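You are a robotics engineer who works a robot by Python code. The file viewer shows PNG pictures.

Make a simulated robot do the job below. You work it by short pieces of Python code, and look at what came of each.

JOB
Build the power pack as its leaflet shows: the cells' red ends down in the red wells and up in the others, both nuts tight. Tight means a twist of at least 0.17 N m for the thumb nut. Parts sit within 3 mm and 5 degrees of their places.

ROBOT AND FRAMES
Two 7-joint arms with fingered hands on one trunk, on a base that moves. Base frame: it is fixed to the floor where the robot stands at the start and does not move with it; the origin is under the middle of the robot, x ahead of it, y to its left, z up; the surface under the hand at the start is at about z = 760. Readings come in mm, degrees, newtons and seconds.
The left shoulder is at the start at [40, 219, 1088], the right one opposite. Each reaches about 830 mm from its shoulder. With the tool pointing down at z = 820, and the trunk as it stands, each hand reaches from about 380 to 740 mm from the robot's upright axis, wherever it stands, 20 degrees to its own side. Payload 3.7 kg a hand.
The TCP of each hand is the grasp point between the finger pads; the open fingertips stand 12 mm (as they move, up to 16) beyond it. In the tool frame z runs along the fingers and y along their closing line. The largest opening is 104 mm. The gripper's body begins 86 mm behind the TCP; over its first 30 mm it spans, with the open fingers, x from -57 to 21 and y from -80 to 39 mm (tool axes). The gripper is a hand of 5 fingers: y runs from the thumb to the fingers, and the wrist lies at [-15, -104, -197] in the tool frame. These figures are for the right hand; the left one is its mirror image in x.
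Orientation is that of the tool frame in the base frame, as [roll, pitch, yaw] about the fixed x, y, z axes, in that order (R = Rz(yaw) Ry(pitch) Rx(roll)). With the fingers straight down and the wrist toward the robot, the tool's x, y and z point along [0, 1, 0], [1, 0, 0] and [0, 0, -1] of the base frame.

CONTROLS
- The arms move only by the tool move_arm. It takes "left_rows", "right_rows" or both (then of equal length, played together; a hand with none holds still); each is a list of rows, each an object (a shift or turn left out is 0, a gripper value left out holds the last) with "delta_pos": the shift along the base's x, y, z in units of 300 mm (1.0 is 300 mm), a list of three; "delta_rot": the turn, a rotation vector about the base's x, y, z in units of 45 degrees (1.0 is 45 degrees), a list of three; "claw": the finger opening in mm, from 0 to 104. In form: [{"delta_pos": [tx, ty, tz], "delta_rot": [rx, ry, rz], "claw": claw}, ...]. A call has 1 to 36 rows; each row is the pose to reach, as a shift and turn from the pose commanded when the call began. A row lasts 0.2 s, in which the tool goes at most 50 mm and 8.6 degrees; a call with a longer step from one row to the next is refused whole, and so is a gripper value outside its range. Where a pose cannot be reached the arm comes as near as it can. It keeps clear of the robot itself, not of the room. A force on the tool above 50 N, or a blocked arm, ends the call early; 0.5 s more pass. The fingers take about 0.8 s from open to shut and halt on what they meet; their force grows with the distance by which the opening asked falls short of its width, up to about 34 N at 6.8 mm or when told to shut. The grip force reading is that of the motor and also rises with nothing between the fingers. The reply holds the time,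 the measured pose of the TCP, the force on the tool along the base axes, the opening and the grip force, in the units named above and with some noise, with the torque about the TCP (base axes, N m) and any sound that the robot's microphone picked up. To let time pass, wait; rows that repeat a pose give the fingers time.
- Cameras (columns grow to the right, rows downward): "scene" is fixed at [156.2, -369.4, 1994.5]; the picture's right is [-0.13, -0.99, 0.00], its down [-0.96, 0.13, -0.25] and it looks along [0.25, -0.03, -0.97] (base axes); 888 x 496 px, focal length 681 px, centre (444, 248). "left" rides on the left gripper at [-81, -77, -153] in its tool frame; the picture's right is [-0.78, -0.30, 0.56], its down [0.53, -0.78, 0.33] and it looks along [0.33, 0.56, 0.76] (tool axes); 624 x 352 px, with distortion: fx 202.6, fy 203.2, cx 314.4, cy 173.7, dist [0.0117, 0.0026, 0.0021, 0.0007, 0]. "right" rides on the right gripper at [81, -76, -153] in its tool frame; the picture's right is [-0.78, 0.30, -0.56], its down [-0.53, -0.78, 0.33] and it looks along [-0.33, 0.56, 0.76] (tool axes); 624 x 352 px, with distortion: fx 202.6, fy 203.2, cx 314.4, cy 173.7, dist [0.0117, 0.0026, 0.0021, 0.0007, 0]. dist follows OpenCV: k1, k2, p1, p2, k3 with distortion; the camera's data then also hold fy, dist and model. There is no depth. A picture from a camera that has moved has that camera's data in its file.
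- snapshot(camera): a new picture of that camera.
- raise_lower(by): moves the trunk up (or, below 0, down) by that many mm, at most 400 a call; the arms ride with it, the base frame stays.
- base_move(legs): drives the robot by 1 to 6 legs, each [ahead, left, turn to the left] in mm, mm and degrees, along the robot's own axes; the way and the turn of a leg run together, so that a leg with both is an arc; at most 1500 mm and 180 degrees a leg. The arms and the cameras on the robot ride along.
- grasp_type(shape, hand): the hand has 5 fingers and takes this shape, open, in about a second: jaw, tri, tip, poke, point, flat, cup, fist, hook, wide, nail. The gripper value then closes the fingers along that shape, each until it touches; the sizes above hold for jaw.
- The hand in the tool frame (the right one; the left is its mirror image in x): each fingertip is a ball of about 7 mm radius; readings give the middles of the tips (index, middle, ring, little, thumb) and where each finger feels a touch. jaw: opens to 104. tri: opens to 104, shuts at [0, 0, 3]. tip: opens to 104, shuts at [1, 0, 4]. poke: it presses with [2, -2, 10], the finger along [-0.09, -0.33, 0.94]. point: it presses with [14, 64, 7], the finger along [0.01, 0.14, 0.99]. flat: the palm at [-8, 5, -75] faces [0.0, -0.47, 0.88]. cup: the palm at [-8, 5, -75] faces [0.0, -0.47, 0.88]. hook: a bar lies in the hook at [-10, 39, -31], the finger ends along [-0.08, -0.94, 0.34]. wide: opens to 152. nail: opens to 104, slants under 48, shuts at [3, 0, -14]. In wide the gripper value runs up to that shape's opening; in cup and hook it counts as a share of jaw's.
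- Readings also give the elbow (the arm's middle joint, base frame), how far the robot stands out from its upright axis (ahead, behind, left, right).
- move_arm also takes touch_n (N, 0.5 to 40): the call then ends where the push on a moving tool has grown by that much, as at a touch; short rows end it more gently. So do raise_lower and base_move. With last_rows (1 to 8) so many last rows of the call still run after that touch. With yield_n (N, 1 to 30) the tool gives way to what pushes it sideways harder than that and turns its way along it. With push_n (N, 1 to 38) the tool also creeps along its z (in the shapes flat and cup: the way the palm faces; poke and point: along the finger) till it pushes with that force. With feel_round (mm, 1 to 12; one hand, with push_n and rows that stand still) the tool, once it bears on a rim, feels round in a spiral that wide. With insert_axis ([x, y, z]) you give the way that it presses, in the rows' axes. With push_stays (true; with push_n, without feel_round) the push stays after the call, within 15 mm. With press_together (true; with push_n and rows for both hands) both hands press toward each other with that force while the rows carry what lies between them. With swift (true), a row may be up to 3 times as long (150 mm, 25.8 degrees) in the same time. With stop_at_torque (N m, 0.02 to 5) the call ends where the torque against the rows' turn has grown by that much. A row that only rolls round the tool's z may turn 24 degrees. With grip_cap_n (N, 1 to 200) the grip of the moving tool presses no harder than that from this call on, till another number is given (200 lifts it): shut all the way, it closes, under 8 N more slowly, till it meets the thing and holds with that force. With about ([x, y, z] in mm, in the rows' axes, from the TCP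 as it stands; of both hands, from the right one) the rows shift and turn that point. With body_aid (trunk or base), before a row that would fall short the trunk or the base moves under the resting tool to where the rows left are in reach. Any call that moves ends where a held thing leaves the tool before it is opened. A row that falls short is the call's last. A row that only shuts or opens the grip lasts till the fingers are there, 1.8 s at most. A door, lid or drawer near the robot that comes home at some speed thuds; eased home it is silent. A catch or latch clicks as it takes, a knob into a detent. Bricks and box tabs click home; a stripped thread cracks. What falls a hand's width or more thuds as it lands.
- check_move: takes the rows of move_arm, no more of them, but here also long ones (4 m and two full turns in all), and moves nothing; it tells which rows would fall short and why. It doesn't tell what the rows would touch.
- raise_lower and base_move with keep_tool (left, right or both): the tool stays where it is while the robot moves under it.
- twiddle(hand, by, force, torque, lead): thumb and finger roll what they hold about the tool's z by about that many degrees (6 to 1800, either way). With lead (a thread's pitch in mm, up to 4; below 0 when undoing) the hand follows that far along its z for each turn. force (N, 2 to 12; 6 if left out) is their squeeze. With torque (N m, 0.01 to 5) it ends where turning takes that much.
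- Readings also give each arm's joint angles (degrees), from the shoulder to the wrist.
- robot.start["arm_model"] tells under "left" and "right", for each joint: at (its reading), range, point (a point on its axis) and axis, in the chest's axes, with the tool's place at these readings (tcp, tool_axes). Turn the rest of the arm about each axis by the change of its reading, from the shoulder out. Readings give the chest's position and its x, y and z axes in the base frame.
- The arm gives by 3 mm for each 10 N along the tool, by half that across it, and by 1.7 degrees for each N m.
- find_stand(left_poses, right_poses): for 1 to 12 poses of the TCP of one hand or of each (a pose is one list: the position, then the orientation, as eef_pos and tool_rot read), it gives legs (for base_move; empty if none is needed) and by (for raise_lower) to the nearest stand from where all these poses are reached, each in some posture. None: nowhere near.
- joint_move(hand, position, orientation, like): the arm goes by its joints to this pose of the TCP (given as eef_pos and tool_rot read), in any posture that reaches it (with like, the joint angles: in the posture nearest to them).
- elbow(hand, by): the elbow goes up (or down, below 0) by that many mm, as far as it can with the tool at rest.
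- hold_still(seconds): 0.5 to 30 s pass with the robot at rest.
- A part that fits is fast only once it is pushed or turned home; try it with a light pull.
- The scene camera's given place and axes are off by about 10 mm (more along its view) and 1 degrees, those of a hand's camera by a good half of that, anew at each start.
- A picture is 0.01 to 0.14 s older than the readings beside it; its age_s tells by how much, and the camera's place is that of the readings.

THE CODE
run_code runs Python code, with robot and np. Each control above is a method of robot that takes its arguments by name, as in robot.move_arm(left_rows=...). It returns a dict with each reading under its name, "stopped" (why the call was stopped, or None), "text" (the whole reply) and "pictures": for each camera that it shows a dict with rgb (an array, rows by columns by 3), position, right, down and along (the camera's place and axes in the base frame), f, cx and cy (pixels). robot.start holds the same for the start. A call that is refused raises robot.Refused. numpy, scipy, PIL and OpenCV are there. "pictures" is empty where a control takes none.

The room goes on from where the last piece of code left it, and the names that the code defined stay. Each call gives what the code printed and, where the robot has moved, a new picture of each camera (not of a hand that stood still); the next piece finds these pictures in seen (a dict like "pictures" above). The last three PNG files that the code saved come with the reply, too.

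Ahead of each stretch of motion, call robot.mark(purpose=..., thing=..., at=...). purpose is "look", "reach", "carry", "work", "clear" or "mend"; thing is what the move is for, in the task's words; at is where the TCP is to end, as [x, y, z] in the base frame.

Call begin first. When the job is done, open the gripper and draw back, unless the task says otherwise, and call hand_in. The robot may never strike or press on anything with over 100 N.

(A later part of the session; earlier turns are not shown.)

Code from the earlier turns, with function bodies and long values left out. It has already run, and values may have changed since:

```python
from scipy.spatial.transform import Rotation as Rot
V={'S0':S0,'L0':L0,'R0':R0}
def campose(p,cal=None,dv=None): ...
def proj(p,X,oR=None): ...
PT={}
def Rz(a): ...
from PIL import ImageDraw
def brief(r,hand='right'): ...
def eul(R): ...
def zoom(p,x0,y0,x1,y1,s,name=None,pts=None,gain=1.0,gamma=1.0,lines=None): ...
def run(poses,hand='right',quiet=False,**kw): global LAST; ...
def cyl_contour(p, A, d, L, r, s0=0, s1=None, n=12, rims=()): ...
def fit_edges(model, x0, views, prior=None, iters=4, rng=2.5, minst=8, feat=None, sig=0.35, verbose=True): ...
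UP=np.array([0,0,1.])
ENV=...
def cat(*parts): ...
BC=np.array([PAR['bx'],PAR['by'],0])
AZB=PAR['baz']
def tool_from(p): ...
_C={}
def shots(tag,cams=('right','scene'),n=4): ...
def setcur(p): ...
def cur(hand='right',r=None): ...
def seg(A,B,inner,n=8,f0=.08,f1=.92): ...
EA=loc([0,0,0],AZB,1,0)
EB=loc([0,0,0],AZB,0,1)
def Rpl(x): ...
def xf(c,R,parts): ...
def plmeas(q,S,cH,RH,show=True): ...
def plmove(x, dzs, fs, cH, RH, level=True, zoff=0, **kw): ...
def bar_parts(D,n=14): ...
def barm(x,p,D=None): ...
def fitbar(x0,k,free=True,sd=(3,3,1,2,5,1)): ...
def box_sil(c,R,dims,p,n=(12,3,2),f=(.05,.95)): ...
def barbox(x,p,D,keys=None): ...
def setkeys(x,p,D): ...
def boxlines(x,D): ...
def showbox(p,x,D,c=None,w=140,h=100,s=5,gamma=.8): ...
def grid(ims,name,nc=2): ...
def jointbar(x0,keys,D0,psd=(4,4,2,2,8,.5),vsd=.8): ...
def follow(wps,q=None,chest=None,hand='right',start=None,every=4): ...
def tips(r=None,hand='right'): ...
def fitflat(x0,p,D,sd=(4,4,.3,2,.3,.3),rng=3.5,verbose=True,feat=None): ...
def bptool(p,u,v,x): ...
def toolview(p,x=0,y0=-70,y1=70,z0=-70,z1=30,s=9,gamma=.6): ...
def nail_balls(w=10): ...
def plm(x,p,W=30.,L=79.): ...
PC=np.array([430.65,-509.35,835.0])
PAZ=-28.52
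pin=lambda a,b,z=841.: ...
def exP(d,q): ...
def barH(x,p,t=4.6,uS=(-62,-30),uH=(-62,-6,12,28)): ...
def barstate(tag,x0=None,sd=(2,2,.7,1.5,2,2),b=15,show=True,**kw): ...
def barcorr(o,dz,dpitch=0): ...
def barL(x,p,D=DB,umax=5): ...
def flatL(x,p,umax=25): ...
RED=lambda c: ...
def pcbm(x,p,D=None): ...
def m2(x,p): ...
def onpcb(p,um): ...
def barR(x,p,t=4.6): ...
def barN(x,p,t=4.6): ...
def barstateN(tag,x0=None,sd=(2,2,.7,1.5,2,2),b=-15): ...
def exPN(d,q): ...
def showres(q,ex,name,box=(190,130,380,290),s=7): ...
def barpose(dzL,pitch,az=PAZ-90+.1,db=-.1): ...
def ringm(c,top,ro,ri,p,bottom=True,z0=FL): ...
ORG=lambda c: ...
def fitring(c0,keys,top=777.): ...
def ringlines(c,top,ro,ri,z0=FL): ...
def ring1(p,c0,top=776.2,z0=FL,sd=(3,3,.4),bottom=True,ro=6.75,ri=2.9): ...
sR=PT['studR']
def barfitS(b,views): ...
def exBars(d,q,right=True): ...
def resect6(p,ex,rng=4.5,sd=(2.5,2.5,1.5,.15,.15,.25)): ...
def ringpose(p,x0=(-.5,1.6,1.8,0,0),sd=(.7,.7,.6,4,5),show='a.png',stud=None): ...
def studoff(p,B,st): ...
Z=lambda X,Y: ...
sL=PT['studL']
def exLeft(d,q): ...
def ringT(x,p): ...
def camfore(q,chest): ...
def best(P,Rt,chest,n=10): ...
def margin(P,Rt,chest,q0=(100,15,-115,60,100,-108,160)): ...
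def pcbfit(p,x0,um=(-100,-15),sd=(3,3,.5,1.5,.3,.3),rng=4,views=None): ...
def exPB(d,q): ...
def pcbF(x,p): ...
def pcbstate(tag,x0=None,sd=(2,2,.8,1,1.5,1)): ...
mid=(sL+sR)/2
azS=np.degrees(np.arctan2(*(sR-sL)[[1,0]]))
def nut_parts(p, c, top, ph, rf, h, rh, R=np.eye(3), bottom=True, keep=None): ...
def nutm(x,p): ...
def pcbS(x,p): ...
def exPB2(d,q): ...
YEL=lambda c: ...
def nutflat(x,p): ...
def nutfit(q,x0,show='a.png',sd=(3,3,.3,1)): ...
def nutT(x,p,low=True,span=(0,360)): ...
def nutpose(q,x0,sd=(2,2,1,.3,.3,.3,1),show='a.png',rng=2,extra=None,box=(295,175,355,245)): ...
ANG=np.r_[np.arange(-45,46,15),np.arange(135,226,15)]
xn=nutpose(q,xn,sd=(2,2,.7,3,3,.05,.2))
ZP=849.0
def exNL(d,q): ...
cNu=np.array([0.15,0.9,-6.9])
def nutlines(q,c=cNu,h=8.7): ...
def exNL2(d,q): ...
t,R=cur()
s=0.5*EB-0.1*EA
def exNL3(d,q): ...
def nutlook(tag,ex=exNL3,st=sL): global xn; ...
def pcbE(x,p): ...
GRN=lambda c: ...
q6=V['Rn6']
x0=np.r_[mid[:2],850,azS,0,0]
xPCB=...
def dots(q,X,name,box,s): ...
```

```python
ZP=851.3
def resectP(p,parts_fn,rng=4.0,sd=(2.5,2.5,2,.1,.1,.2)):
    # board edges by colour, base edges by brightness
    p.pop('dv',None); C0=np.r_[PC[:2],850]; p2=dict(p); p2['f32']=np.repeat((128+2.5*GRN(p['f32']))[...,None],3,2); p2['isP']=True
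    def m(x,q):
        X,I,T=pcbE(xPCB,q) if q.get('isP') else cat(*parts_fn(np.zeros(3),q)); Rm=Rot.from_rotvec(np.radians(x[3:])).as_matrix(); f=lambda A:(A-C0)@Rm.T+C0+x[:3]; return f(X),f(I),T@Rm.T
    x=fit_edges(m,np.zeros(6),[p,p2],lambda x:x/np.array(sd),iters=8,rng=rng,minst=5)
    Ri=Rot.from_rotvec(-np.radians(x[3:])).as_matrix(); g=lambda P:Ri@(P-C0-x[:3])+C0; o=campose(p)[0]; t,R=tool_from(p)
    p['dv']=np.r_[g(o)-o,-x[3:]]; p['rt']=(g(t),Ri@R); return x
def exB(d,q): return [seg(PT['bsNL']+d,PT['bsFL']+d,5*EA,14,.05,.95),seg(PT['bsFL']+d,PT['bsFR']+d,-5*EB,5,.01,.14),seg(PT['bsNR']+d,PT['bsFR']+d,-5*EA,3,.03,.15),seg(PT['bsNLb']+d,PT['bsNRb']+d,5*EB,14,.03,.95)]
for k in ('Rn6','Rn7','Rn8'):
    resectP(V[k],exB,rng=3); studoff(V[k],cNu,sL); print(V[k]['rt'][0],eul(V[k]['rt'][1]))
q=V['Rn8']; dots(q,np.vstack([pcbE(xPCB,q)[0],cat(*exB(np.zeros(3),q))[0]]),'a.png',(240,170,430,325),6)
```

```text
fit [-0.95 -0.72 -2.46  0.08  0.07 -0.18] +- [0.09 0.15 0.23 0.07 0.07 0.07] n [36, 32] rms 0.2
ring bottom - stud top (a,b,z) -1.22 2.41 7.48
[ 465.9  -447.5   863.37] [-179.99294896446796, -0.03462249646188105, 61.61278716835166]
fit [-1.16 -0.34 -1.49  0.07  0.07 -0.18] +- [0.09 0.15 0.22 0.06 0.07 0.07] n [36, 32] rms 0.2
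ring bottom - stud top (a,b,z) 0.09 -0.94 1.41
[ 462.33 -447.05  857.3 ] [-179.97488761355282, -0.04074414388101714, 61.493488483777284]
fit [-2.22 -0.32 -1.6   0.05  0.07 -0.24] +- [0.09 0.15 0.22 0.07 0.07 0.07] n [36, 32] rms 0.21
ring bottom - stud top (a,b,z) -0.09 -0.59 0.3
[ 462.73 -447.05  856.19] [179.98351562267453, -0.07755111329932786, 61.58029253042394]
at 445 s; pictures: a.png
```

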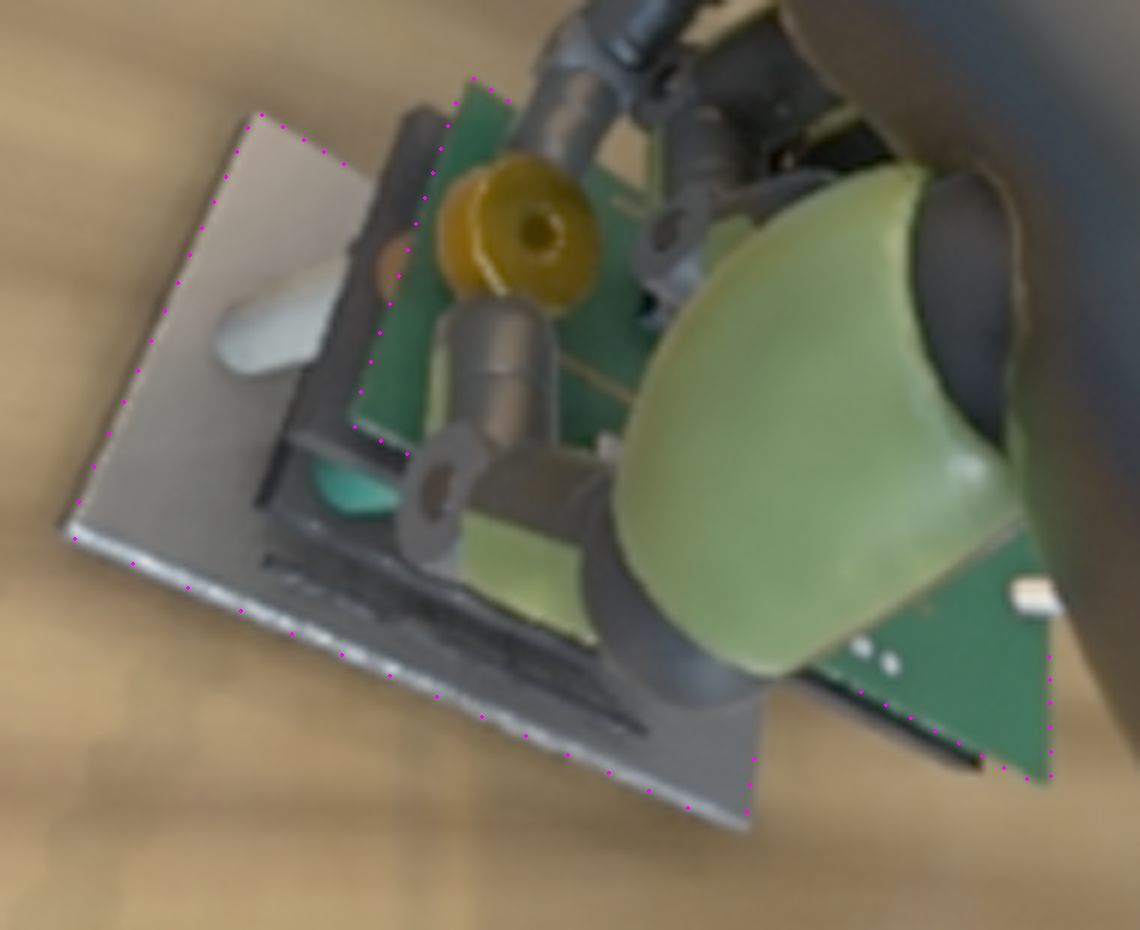

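```python
setcur(q); t,R=cur(); s=0.65*EB+0.1*EA
robot.mark(purpose='work',thing='thumb nut',at=[float(v) for v in t+s-[0,0,11]])
r=run([(t+s*.5,R,None),(t+s,R,None),(t+s,R,None),(t+s,R,None),(t+s,R,None)],push_n=2.5)
print(r['text'][-400:])
def nutlook(tag,st=sL,ex=exB,pk='L'):
    shots(tag,['right','scene'],4); q=V['R'+tag]; q['pk']=pk; resectP(q,ex,rng=3); setcur(q); q['angs']=ANG
    off=studoff(q,cNu,st); print('tcp',q['rt'][0])
    zoom(q,295,175,355,245,15,'b.png',gamma=.6,lines=nutlines(q)+ringlines(st,862.8,3,2.3,ZP)); return q,off
q,off=nutlook('n9')
```

```text
t 446.3 stopped: None | pos [462.5, -447.9, 854.3] rot [-180.0, -0.1, 61.3] F [-0.4, -0.3, 2.6] T [0.02, 0.01, 0.01] w 17.1 gf 4.3
  q [93.3, 82.8, -82.6, 111.3, 63.2, -79.5, 57.8] tips [2.7, 14.6, -14.2] [3.3, -17.2, -14.3] chest [0.3, -0.1, 995.7]
  >> left_mean force: [0.01, 0.02, 0.01]
  >> right_mean force: [0.73, 0.04, 1.44]
  >> right_touch: [[3.3, 10.0, -14.1], -, -, -, [3.3, -11.7, -15.2]]
  >> right joints allow a turn about the tool's z of: [140.0, -170.0]
_joint angles: [93.3, 82.8, -82.6, 111.3, 63.2, -79.5, 57.8]
right_elbow: [98.0, -532.8, 1004.8]
right joints allow a turn about the tool's z of: [140.0, -170.0]
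trunk travel left (down, up): [-232.0, 239.0]
robot x, y, heading: [0.6, -1.7, -0.3]
stands out: [590.0, 425.0, 512.0, 596.0]
chest position: [0.3, -0.1, 995.7]
chest axes: [[1.0, 0.0, -0.0008], [0.0, 1.0, 0.0006], [0.0008, -0.0006, 1.0]]
fit [-2.19 -0.34 -1.46  0.06  0.09 -0.19] +- [0.09 0.15 0.22 0.06 0.07 0.07] n [36, 32] rms 0.21
ring bottom - stud top (a,b,z) -0.4 -0.79 -0.33
tcp [ 462.7  -446.69  855.56]
at 446 s; pictures: scene, b.png
```

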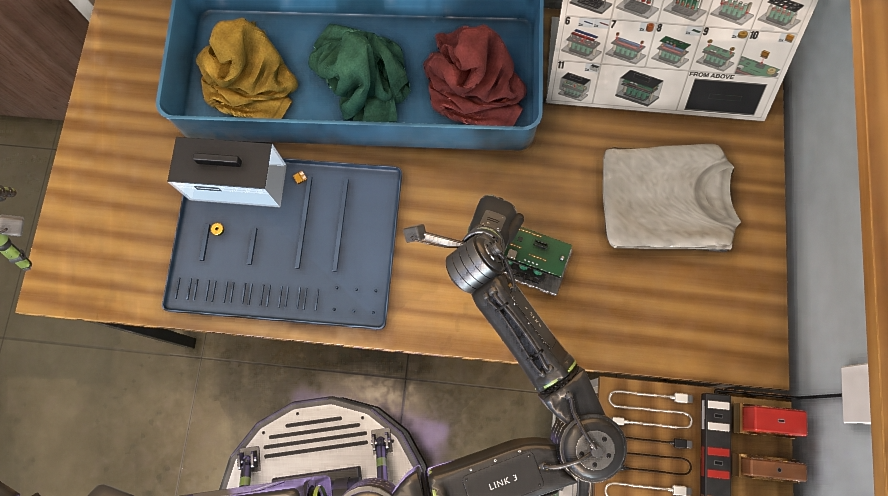

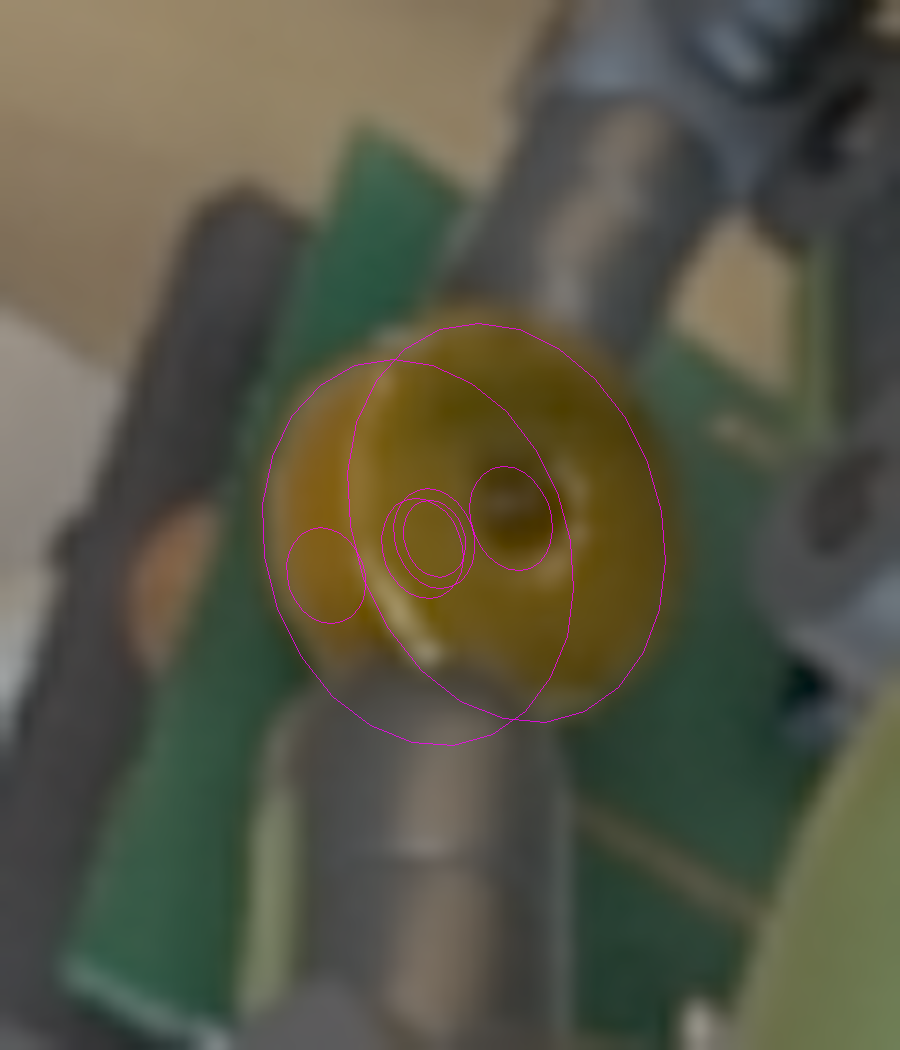

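```python
t,R=cur()
r=run([(t,R,0),(t,R,0),(t,R,0)],push_n=4,feel_round=2.5,grip_cap_n=7)
print(r['text'][:600])
q,off=nutlook('n10')
```

```text
t 458.5 stopped: stopped in row 3 (right hand): it sank and bears again, or is held from two sides; the commanded pose is now the measured one | pos [461.2, -450.2, 846.6] rot [179.5, -1.2, 61.2] F [-2.6, 0.6, 2.6] T [-0.01, -0.02, 0.01] w 16.4 gf 6.4
  q [90.6, 83.9, -81.5, 111.4, 62.6, -76.6, 58.2] tips [3.2, 14.7, -14.2] [1.7, -15.8, -14.7] chest [0.8, -1.7, 995.1]
  >> left_mean force: [0.04, -0.01, -0.06]
  >> right_mean force: [-0.08, 0.1, 2.06]
  >> right_touch: [[2.2, 9.8, -14.3], -, -, -, [1.7, -10.9, -14.5]]
  >> right joints allow a turn about the tool's z of: [140.0, -190.0]
  >> the right tool went since the first touch: [0.6, -2.8, -8.3]
  >> stopped in row 3 (right hand): it sank and bears again, or is held from two sides; the commanded pose is now the measured one
time_s: 458.5
left_eef_pos: [516.6, 255.3, 1031.1]
left_tool_rot: [-179.9, 0.0, 104.9]
left_force: [0.2, -1.4, -0.8]
left_mean force: [0.04, -0.01, -0.06]
left_ft_torque: [0.05, 0.01, 0.0]
left_width: 103.9
left_grasp_force: 0.0
left_shape: jaw
left_fingertips: [[-6.0, 58.4, 3.3], [11.1, 59.5, 3.8], [28.2, 60.1, -0.1], [43.2, 57.2, -18.8], [-0.2, -59.8, 2.3]]
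left_joint angles: [107.0, 46.7, -68.6, 95.7, 71.5, -104.7, 56.4]
left_elbow: [258.4, 437.6, 1070.2]
right_eef_pos: [461.2, -450.2, 846.6]
right_tool_rot: [179.5, -1.2, 61.2]
right_force: [-2.6, 0.6, 2.6]
right_mean force: [-0.08, 0.1, 2.
fit [-2.08 -1.26 -2.18  0.03  0.02 -0.18] +- [0.09 0.15 0.23 0.07 0.07 0.07] n [36, 31] rms 0.27
ring bottom - stud top (a,b,z) 1.67 1.04 -8.44
tcp [ 463.45 -449.31  847.44]
at 459 s; pictures: scene, right, b.png
```

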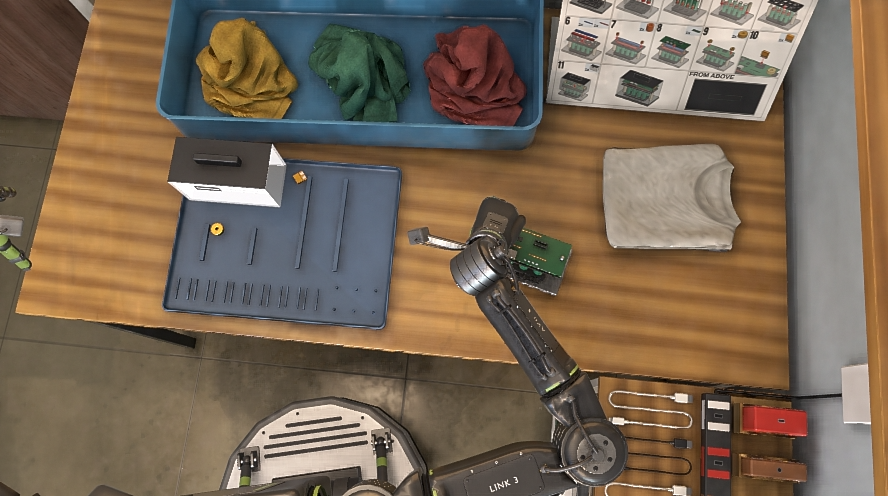

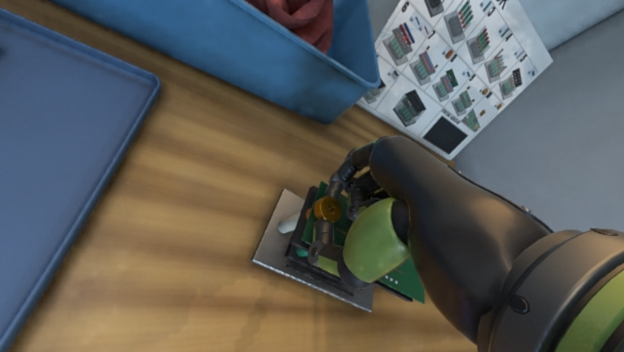

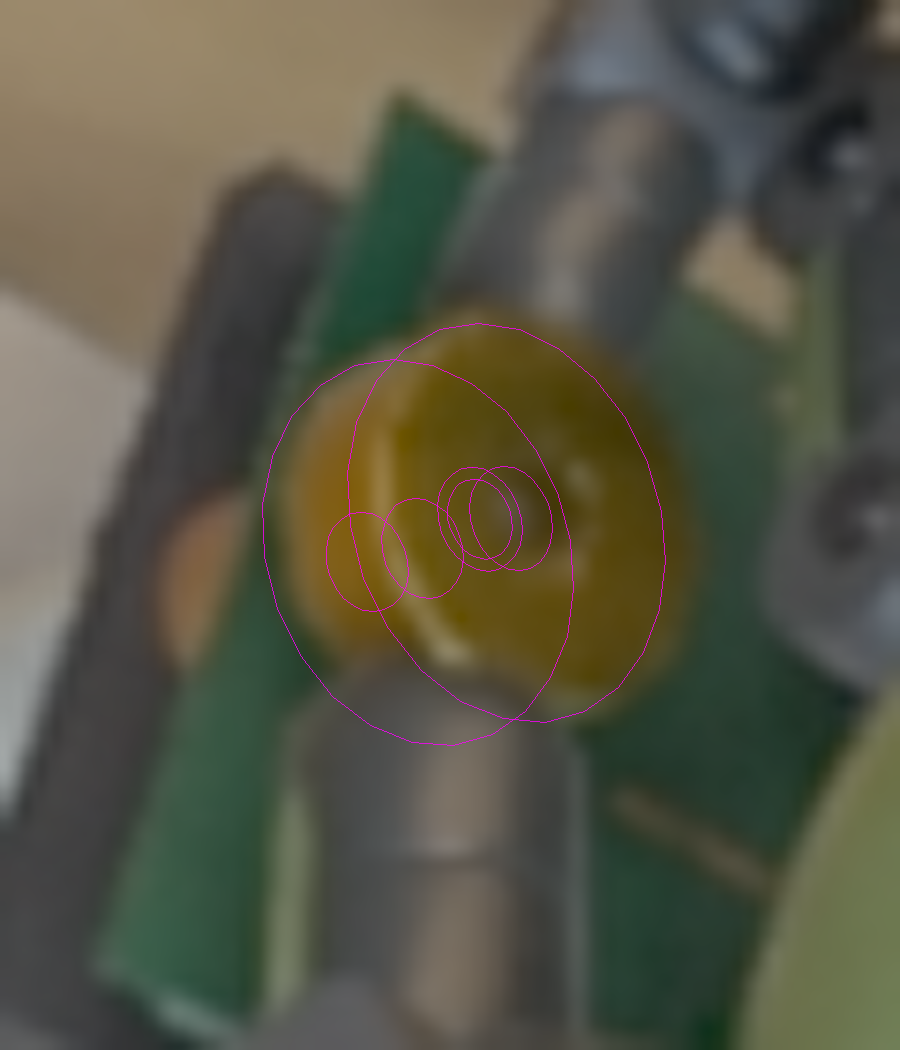

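```python
r=robot.twiddle(hand='right',by=720,force=6,torque=0.2,lead=1.0); LAST=r; brief(r)
print([ (k,v) for k,v in r.items() if k not in ('text','pictures') and not k.startswith(('left','chest'))])
q,off=nutlook('n11')
```

```text
t 500.4 stopped: None | pos [461.9, -450.6, 844.8] rot [179.5, -1.1, 61.2] F [0.2, 0.3, 0.3] T [0.01, 0.0, 0.02] w 22.2 gf 0.0
  q [90.4, 83.9, -81.7, 111.5, 62.3, -76.4, 58.4] tips [8.7, 17.7, -14.6] [-4.5, -18.5, -15.0] chest [1.3, -1.9, 995.1]
  >> fingers rolled: 720.0
  >> strokes: 21
[('stopped', None), ('time_s', 500.4), ('right_eef_pos', [461.9, -450.6, 844.8]), ('right_tool_rot', [179.5, -1.1, 61.2]), ('right_force', [0.2, 0.3, 0.3]), ('right_ft_torque', [0.01, 0.0, 0.02]), ('right_width', 22.2), ('right_grasp_force', 0.0), ('right_shape', 'nail'), ('right_fingertips', [[8.7, 17.7, -14.6], [-9.3, -3.3, -51.3], [-24.0, -5.0, -59.3], [-35.8, -7.3, -65.2], [-4.5, -18.5, -15.0]]), ('right_joint angles', [90.4, 83.9, -81.7, 111.5, 62.3, -76.4, 58.4]), ('right_elbow', [94.6, -532.4, 997.2]), ('trunk travel left (down, up)', [-232.0, 239.0]), ('robot x, y, heading', [0.6, -1.7, -0.3]), ('stands out', [590.0, 425.0, 512.0, 597.0]), ('fingers rolled', 720.0), ('strokes', 21)]
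fit [-2.06 -0.12 -1.64 -0.03  0.1  -0.22] +- [0.09 0.16 0.27 0.07 0.07 0.07] n [36, 28] rms 0.29
ring bottom - stud top (a,b,z) 1.76 1.05 -10.37
tcp [ 463.4  -449.37  845.51]
at 500 s; pictures: scene, right, b.png
```

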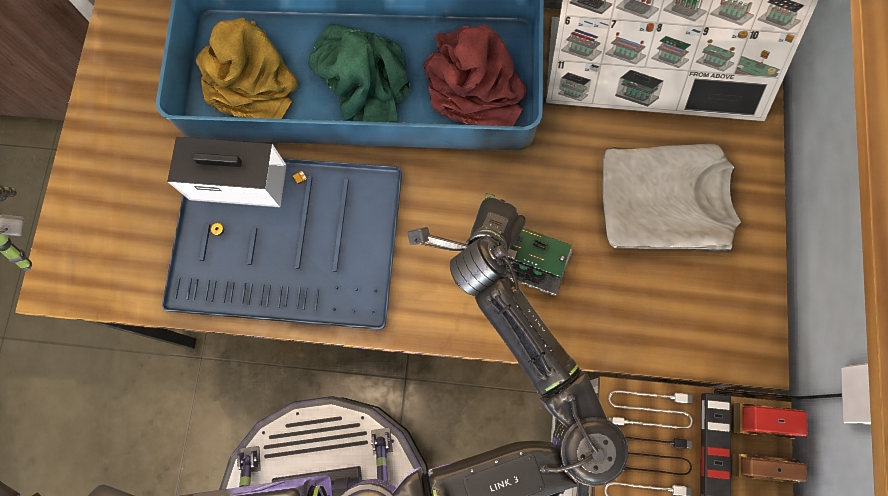

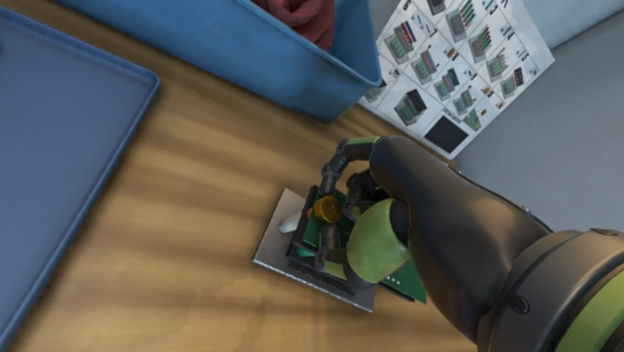

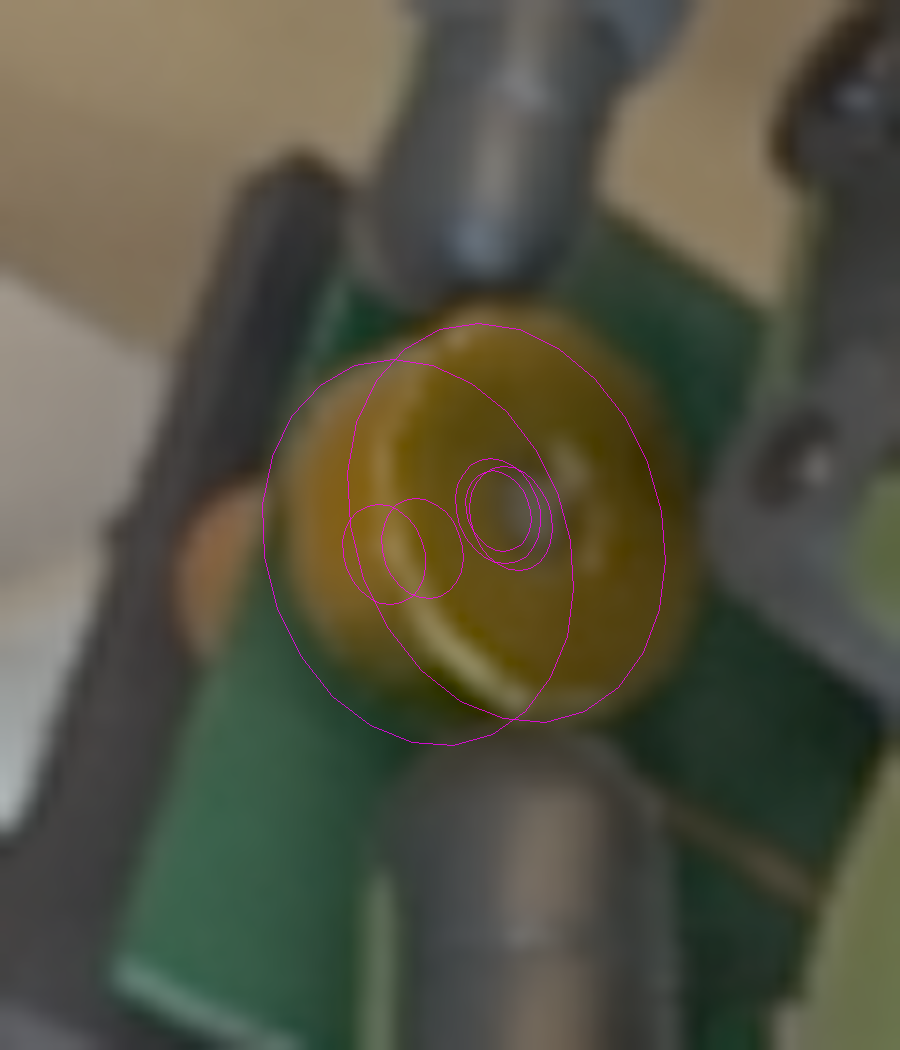

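```python
def nutO(x,p):
    t,R=p['rt']; d=R.T@[0,0,-1.]; e1=np.cross([0,1,0],d); e1/=np.linalg.norm(e1); e2=np.cross(d,e1); C=t+R@x[:3]; D=R@d; parts=[]
    for a,dz in ((np.arange(100,270,12),0),(np.arange(-70,41,10),x[4])):
        a=np.radians(a); E=(np.outer(np.cos(a),e1)+np.outer(np.sin(a),e2))@R.T; parts.append((C+D*dz+x[3]*E,np.tile(C+D*dz,(len(a),1)),np.cross(D,E)))
    return cat(*parts)
for k,x0 in (('Rn3',[0,.3,-16.2]),('Rn11',[-1.2,.8,-15.8])):
    p=V[k]; x0=np.r_[x0,11.5,8.3]
    x=fit_edges(nutO,x0,[p],lambda x:(x-x0)/np.array([3,3,5,.01,.01]),iters=7,rng=2,minst=3,feat=lambda c:c[...,0]+.3*c[...,1]-1.3*c[...,2])
    t,R=p['rt']; w=t+R@x[:3]; print(k,w,(w-sL)@EA,(w-sL)@EB)
dots(p,nutO(x,p)[0],'a.png',(295,175,355,245),15)
zoom(V['Sn11'],460,190,580,300,9,'b.png',gamma=.7)
```

```text
fit [ -1.55   1.24 -14.03  11.5    8.3 ] +- [0.52 0.42 0.82 0.01 0.01] n [27] rms 0.19
Rn3 [544.94  80.82 770.59] -503.3719751870251 -180.3323248571574
fit [ -0.38   1.37 -17.48  11.5    8.3 ] +- [0.46 0.4  0.73 0.01 0.01] n [27] rms 0.14
Rn11 [ 464.12 -450.63  862.99] 2.526622589578765 1.4330944409540887
at 500 s; pictures: a.png, b.png
```

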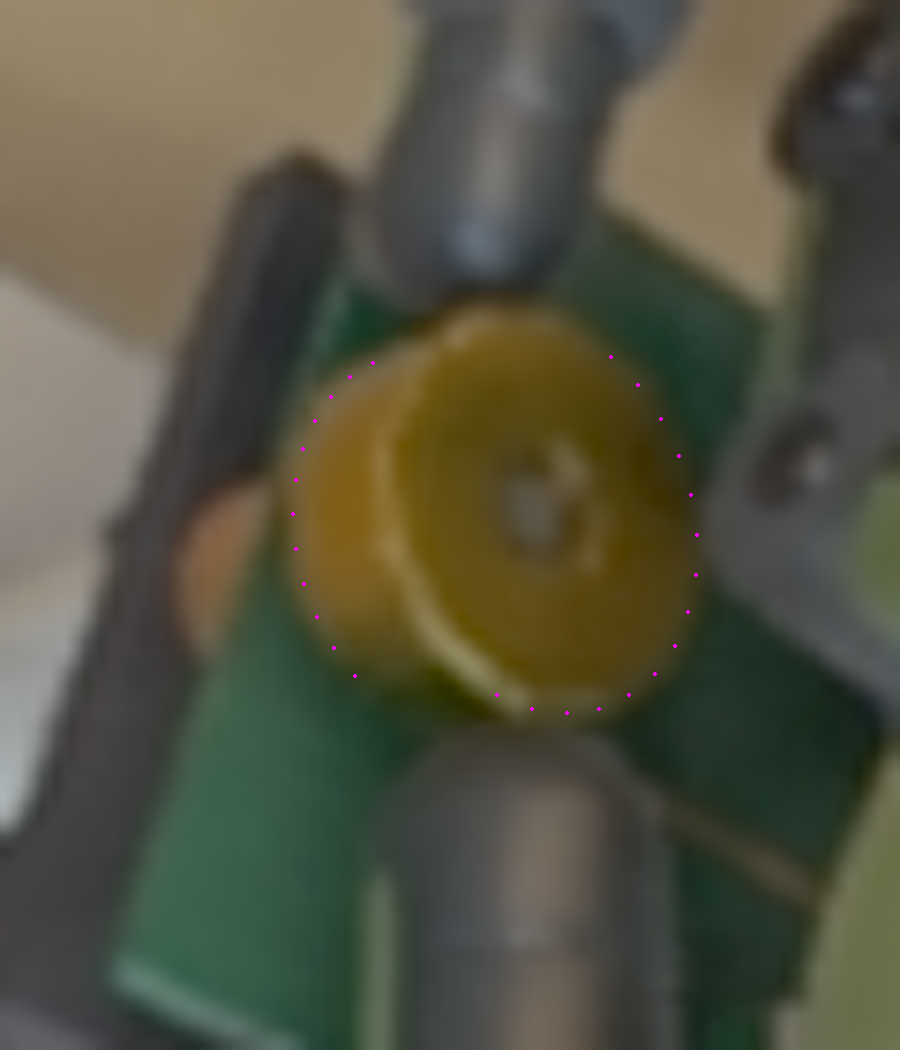

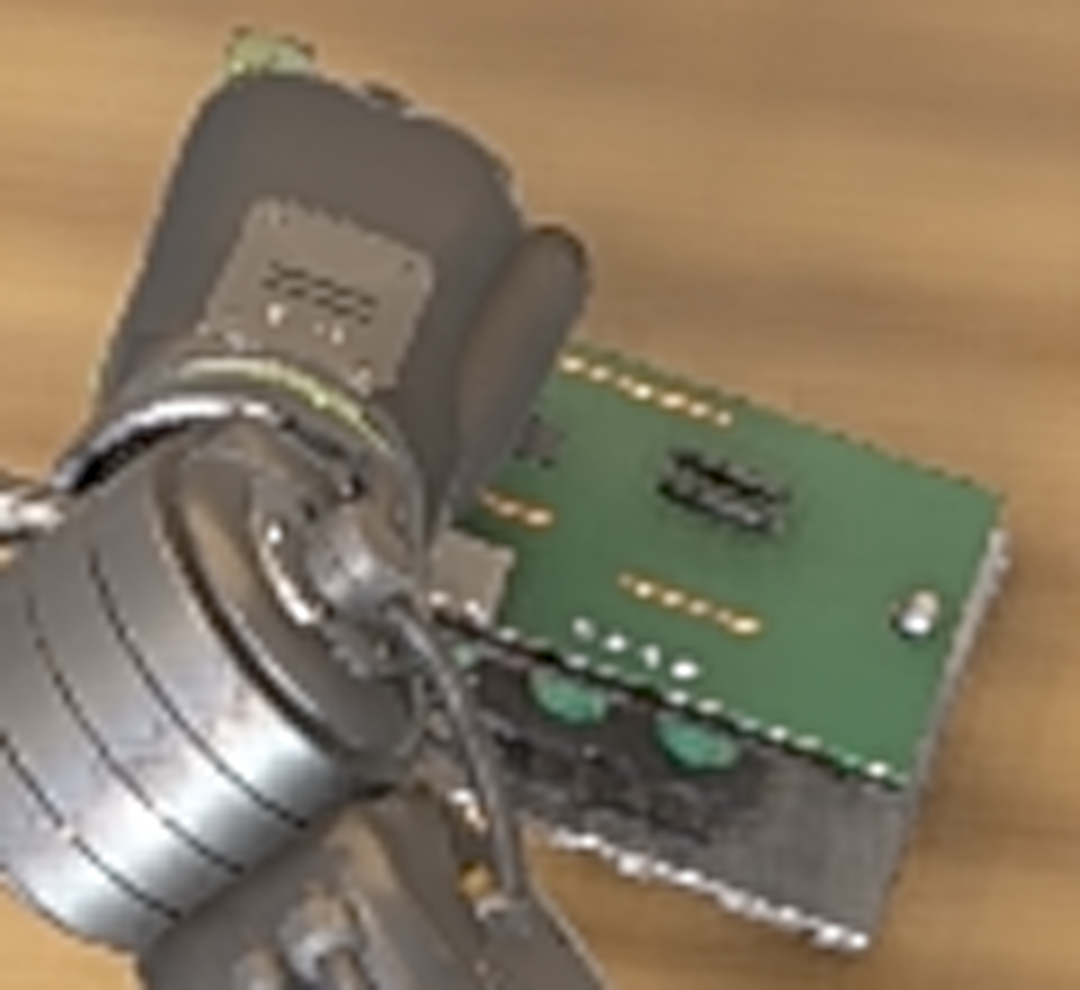

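```python
r=robot.twiddle(hand='right',by=1000,force=6,torque=0.22,lead=0.4); LAST=r; brief(r)
print(r['text'][-700:])
q,off=nutlook('n12')
```

```text
t 566.5 stopped: it turns too hard, or the strokes slip, at about 0.17 N m | pos [458.3, -451.0, 842.4] rot [-179.1, -1.2, -15.3] F [0.8, -0.2, 2.8] T [-0.04, 0.0, 0.01] w 30.7 gf 0.0
  q [121.5, 56.8, -126.0, 93.4, 80.1, -105.6, 134.2] tips [1.9, 22.1, -14.3] [2.1, -23.2, -15.2] chest [2.8, -0.9, 996.0]
  >> left_mean force: [-0.04, 0.0, -0.08]
  >> right_mean force: [-0.29, 0.17, 2.16]
  >> right_touch: [[5.5, 18.8, -6.9], -, -, -, -]
  >> fingers rolled: 766.0
  >> strokes: 19
  >> stopped: it turns too hard, or the strokes slip, at about 0.17 N m
[-0.04, 0.0, 0.01]
right_width: 30.7
right_grasp_force: 0.0
right_shape: nail
right_fingertips: [[1.9, 22.1, -14.3], [-8.7, -4.2, -47.3], [-25.0, -7.0, -54.8], [-35.7, -8.2, -62.3], [2.1, -23.2, -15.2]]
right_touch: [[5.5, 18.8, -6.9], -, -, -, -]
right_joint angles: [121.5, 56.8, -126.0, 93.4, 80.1, -105.6, 134.2]
right_elbow: [205.3, -477.2, 1085.4]
trunk travel left (down, up): [-234.0, 238.0]
robot x, y, heading: [0.6, -1.7, -0.3]
stands out: [590.0, 425.0, 513.0, 551.0]
chest position: [2.8, -0.9, 996.0]
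chest axes: [[1.0, 0.0001, -0.0012], [-0.0001, 1.0, 0.0001], [0.0012, -0.0001, 1.0]]
fingers rolled: 766.0
strokes: 19
stopped: it turns too hard, or the strokes slip, at about 0.17 N m
fit [-4.91  0.98 -1.31  0.01 -0.03  0.23] +- [0.39 0.23 0.5  0.09 0.09 0.14] n [16, 19] rms 0.48
ring bottom - stud top (a,b,z) 2.73 2.58 -12.31
tcp [ 465.28 -450.37  843.6 ]
at 567 s; pictures: scene, right, b.png
```

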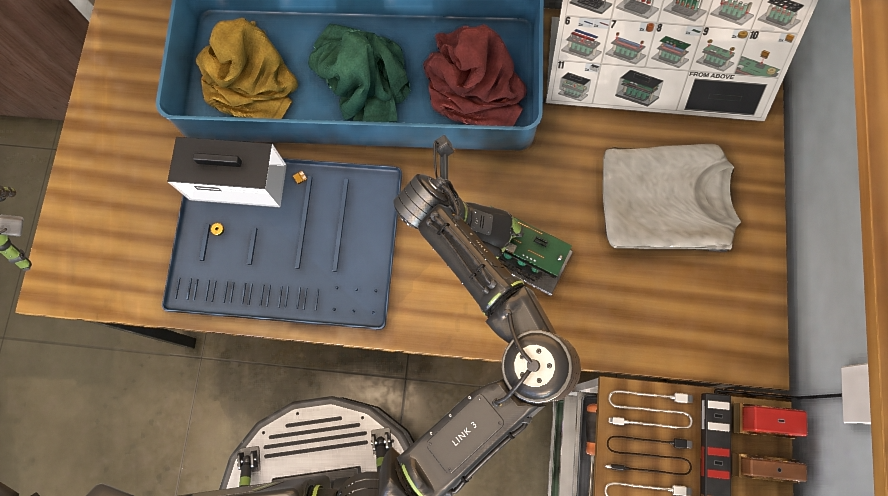

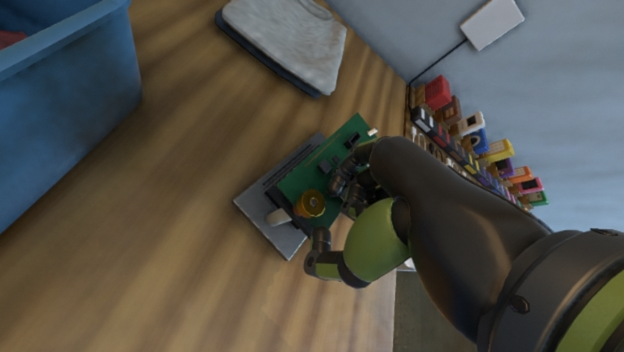

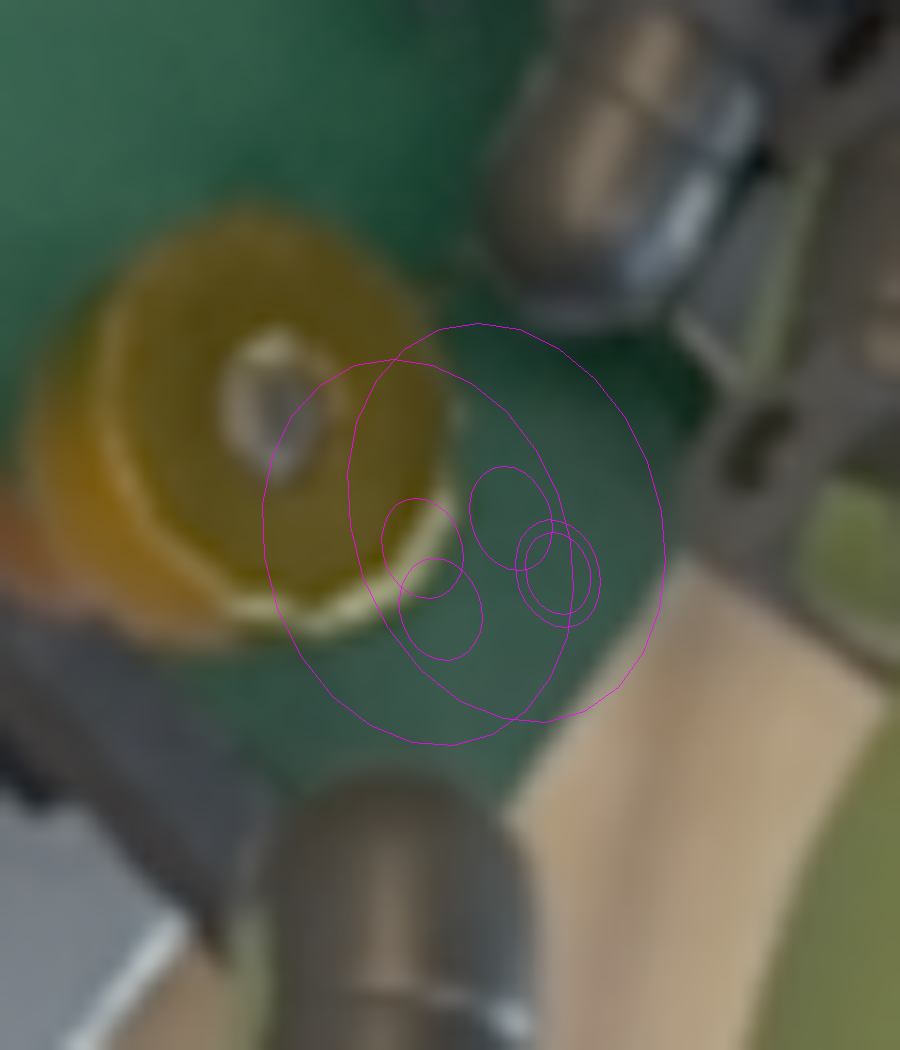

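```python
q=V['Rn12']; q.pop('dv',None); q['rt']=tool_from(q); _C.clear()
zoom(V['Sn12'],440,180,600,310,7,'a.png',gamma=.7,lines=[[PT['bsNL'],PT['bsFL'],PT['bsFR'],PT['bsNR'],PT['bsNL']]])
zoom(q,220,100,400,280,6,'b.png',gamma=.6,lines=[[PT['bsNL'],PT['bsFL'],PT['bsFR'],PT['bsNR'],PT['bsNL']]])
```

```text
at 567 s; pictures: a.png, b.png
```

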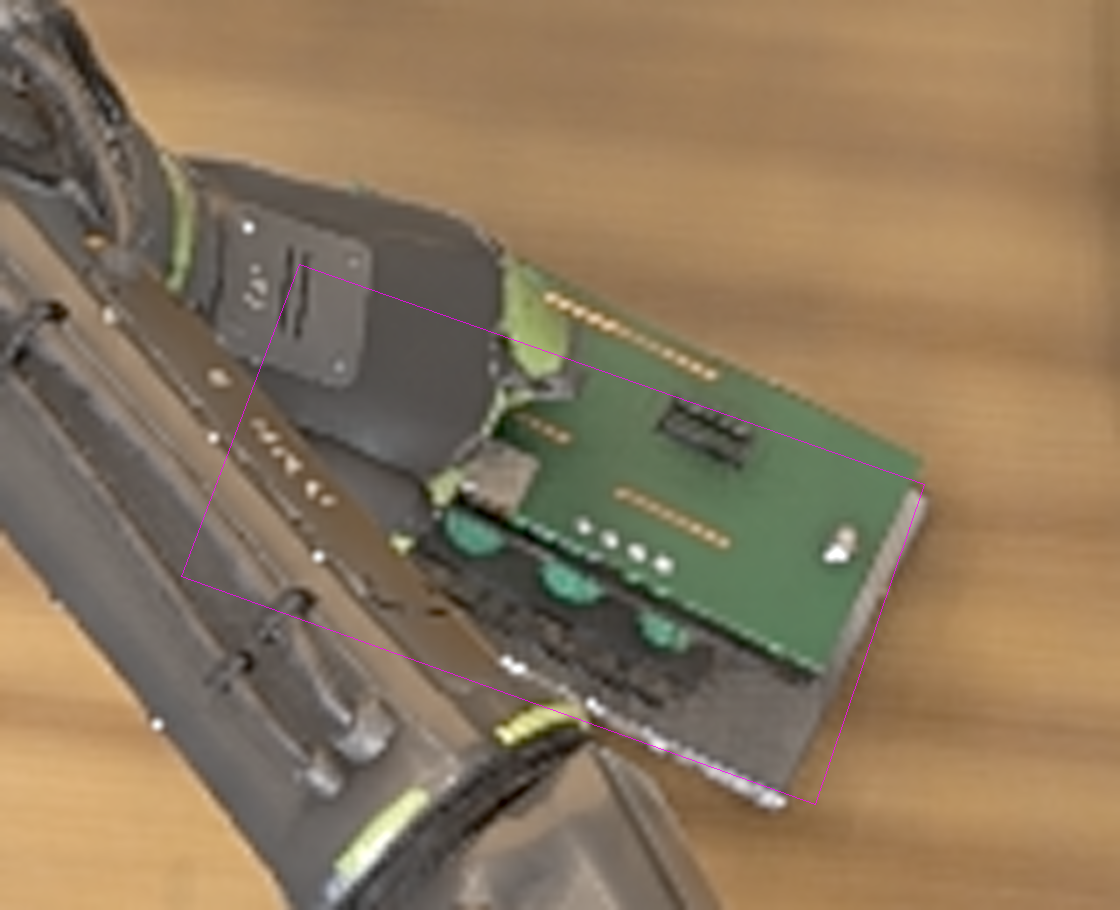

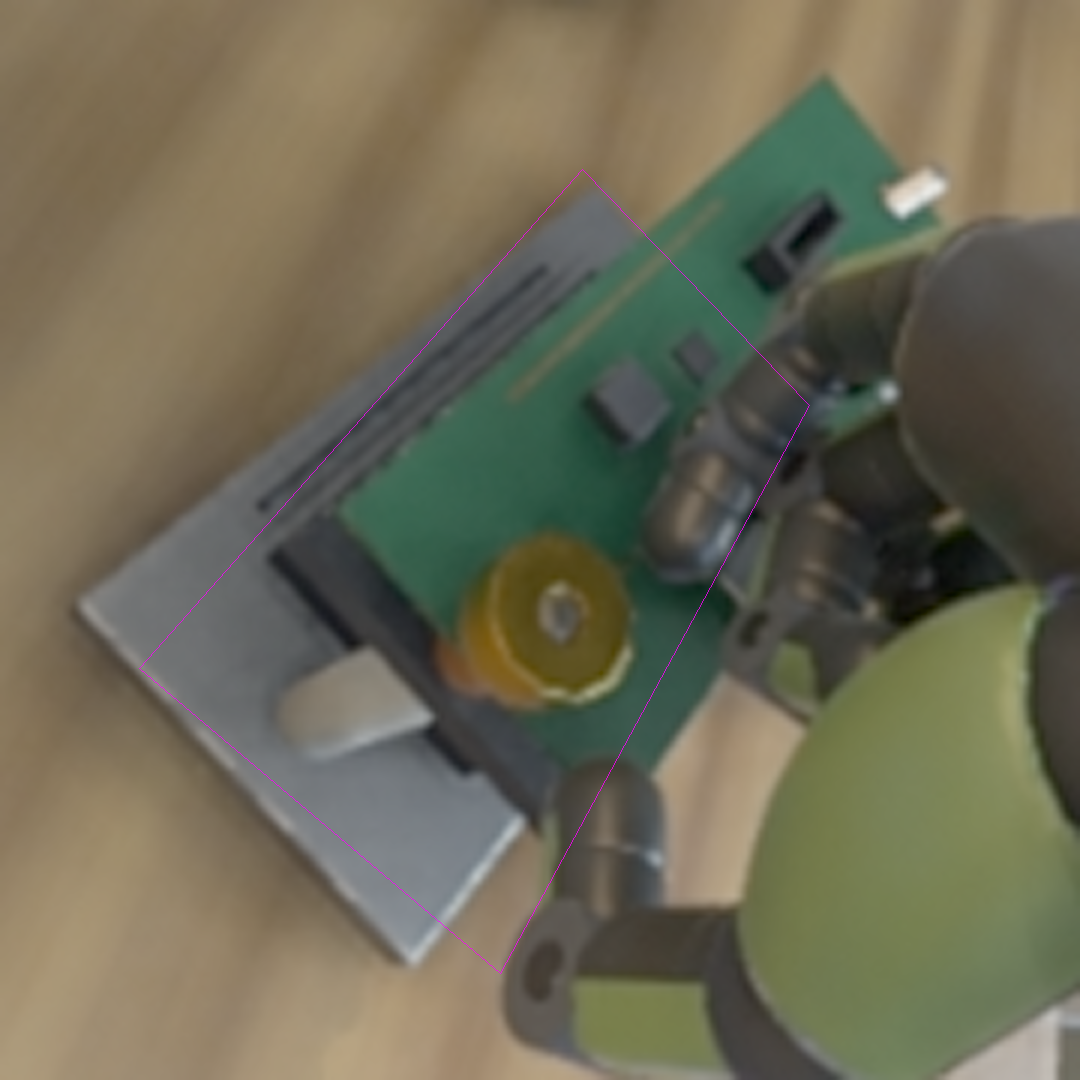

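```python
import copy
ORIG=dict(PT=copy.deepcopy(PT),PC=np.array(PC).copy(),PAZ=float(PAZ),AZB=float(AZB),BC=np.array(BC).copy(),sL=sL.copy(),sR=sR.copy(),EA=EA.copy(),EB=EB.copy(),xPCB=xPCB.copy(),ENV=copy.deepcopy(ENV))
PK=[k for k in PT if k.startswith(('bs','stud','hN','hF','wF','wN','dF','dN'))]
def setpack(x):
    global PC,PAZ,AZB,BC,sL,sR,EA,EB,xPCB,mid,PACK
    PACK=np.array(x,float); C0=np.r_[ORIG['PC'][:2],0]; Rm=Rz(x[2]); f=lambda P:Rm@(np.array(P,float)-C0)+C0+[x[0],x[1],0]
    for k in PK: PT[k]=f(ORIG['PT'][k])
    PC=f(ORIG['PC']); BC=f(np.r_[ORIG['BC'][:2],0]); PAZ=ORIG['PAZ']+x[2]; AZB=ORIG['AZB']+x[2]; sL=f(ORIG['sL']); sR=f(ORIG['sR']); mid=(sL+sR)/2
    EA=Rm@ORIG['EA']; EB=Rm@ORIG['EB']; xPCB=ORIG['xPCB'].copy(); xPCB[:3]=f(xPCB[:3]); xPCB[3]+=x[2]
    for k,e in ORIG['ENV'].items():
        if k in ('cover','handle','tray','bin','table','ribR','rib3'): continue
        e=list(e); e[1]=f(e[1])
        if e[0]=='b': e[2]=e[2]+x[2]
        ENV[k]=tuple(e)
def gview(p):
    p2=dict(p); p2['f32']=np.repeat((128+2.5*GRN(p['f32']))[...,None],3,2); p2['isP']=True; return p2
def packfit(s,x0,ur=(-80,80),bur=(-87,87),show='a.png',rng=3):
    def m(x,p):
        setpack(x)
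        if p.get('isP'): X,I,T=pcbE(xPCB,p); lo,hi=ur
        else: X,I,T=cat(seg(PT['bsNLb'],PT['bsNRb'],5*EB,20,.03,.97),seg(PT['bsNR'],PT['bsFR'],-5*EA,8,.05,.95),seg(PT['bsNL'],PT['bsFL'],5*EA,8,.05,.95)); lo,hi=bur
        u=(X-PC)@EA; k=(u>lo-.51)&(u<hi+.51)
        key='k%d'%bool(p.get('isP'))
        if key not in cache: cache[key]=k
        k=cache[key]; return X[k],I[k],T[k]
    cache={}; g=gview(s); x0=np.array(x0,float)
    x=fit_edges(m,x0,[s,g],lambda x:(x-x0)/20,iters=8,rng=rng,minst=5); setpack(x)
    dots(s,np.vstack([m(x,s)[0],m(x,g)[0]]),show,(450,190,590,305),8); return x
print(packfit(V['Sn1'],[0,0,0]))
print(packfit(V['Sn12'],[8,-3,-8],ur=(-15,80),bur=(25,90),rng=4)); print(sL,sR)
q=V['Rn12']; x0=np.r_[14,4,-17,11.5,8.3]
x=fit_edges(nutO,x0,[q],lambda x:(x-x0)/np.array([3,3,.3,.3,.01]),iters=7,rng=3,minst=3,feat=lambda c:c[...,0]+.3*c[...,1]-1.3*c[...,2])
dots(q,nutO(x,q)[0],'b.png',(280,170,350,240),12); t,R=q['rt']; print(t+R@x[:3],t)
```

```text
fit [ 0.38 -0.35 -0.27] +- [0.11 0.11 0.12] n [36, 56] rms 0.26
[ 0.38 -0.35 -0.27]
fit [ 9.25 -1.74 -7.85] +- [0.21 0.18 0.26] n [15, 32] rms 0.22
[ 9.25 -1.74 -7.85]
[ 481.42 -454.61  862.79] [ 398.68 -567.4   862.79]
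fit [ 16.42  -2.12 -16.94  11.41   8.3 ] +- [0.17 0.19 0.3  0.08 0.01] n [27] rms 0.24
[ 476.15 -451.74  859.61] [ 460.13 -449.25  842.32]
at 567 s; pictures: a.png, b.png
```

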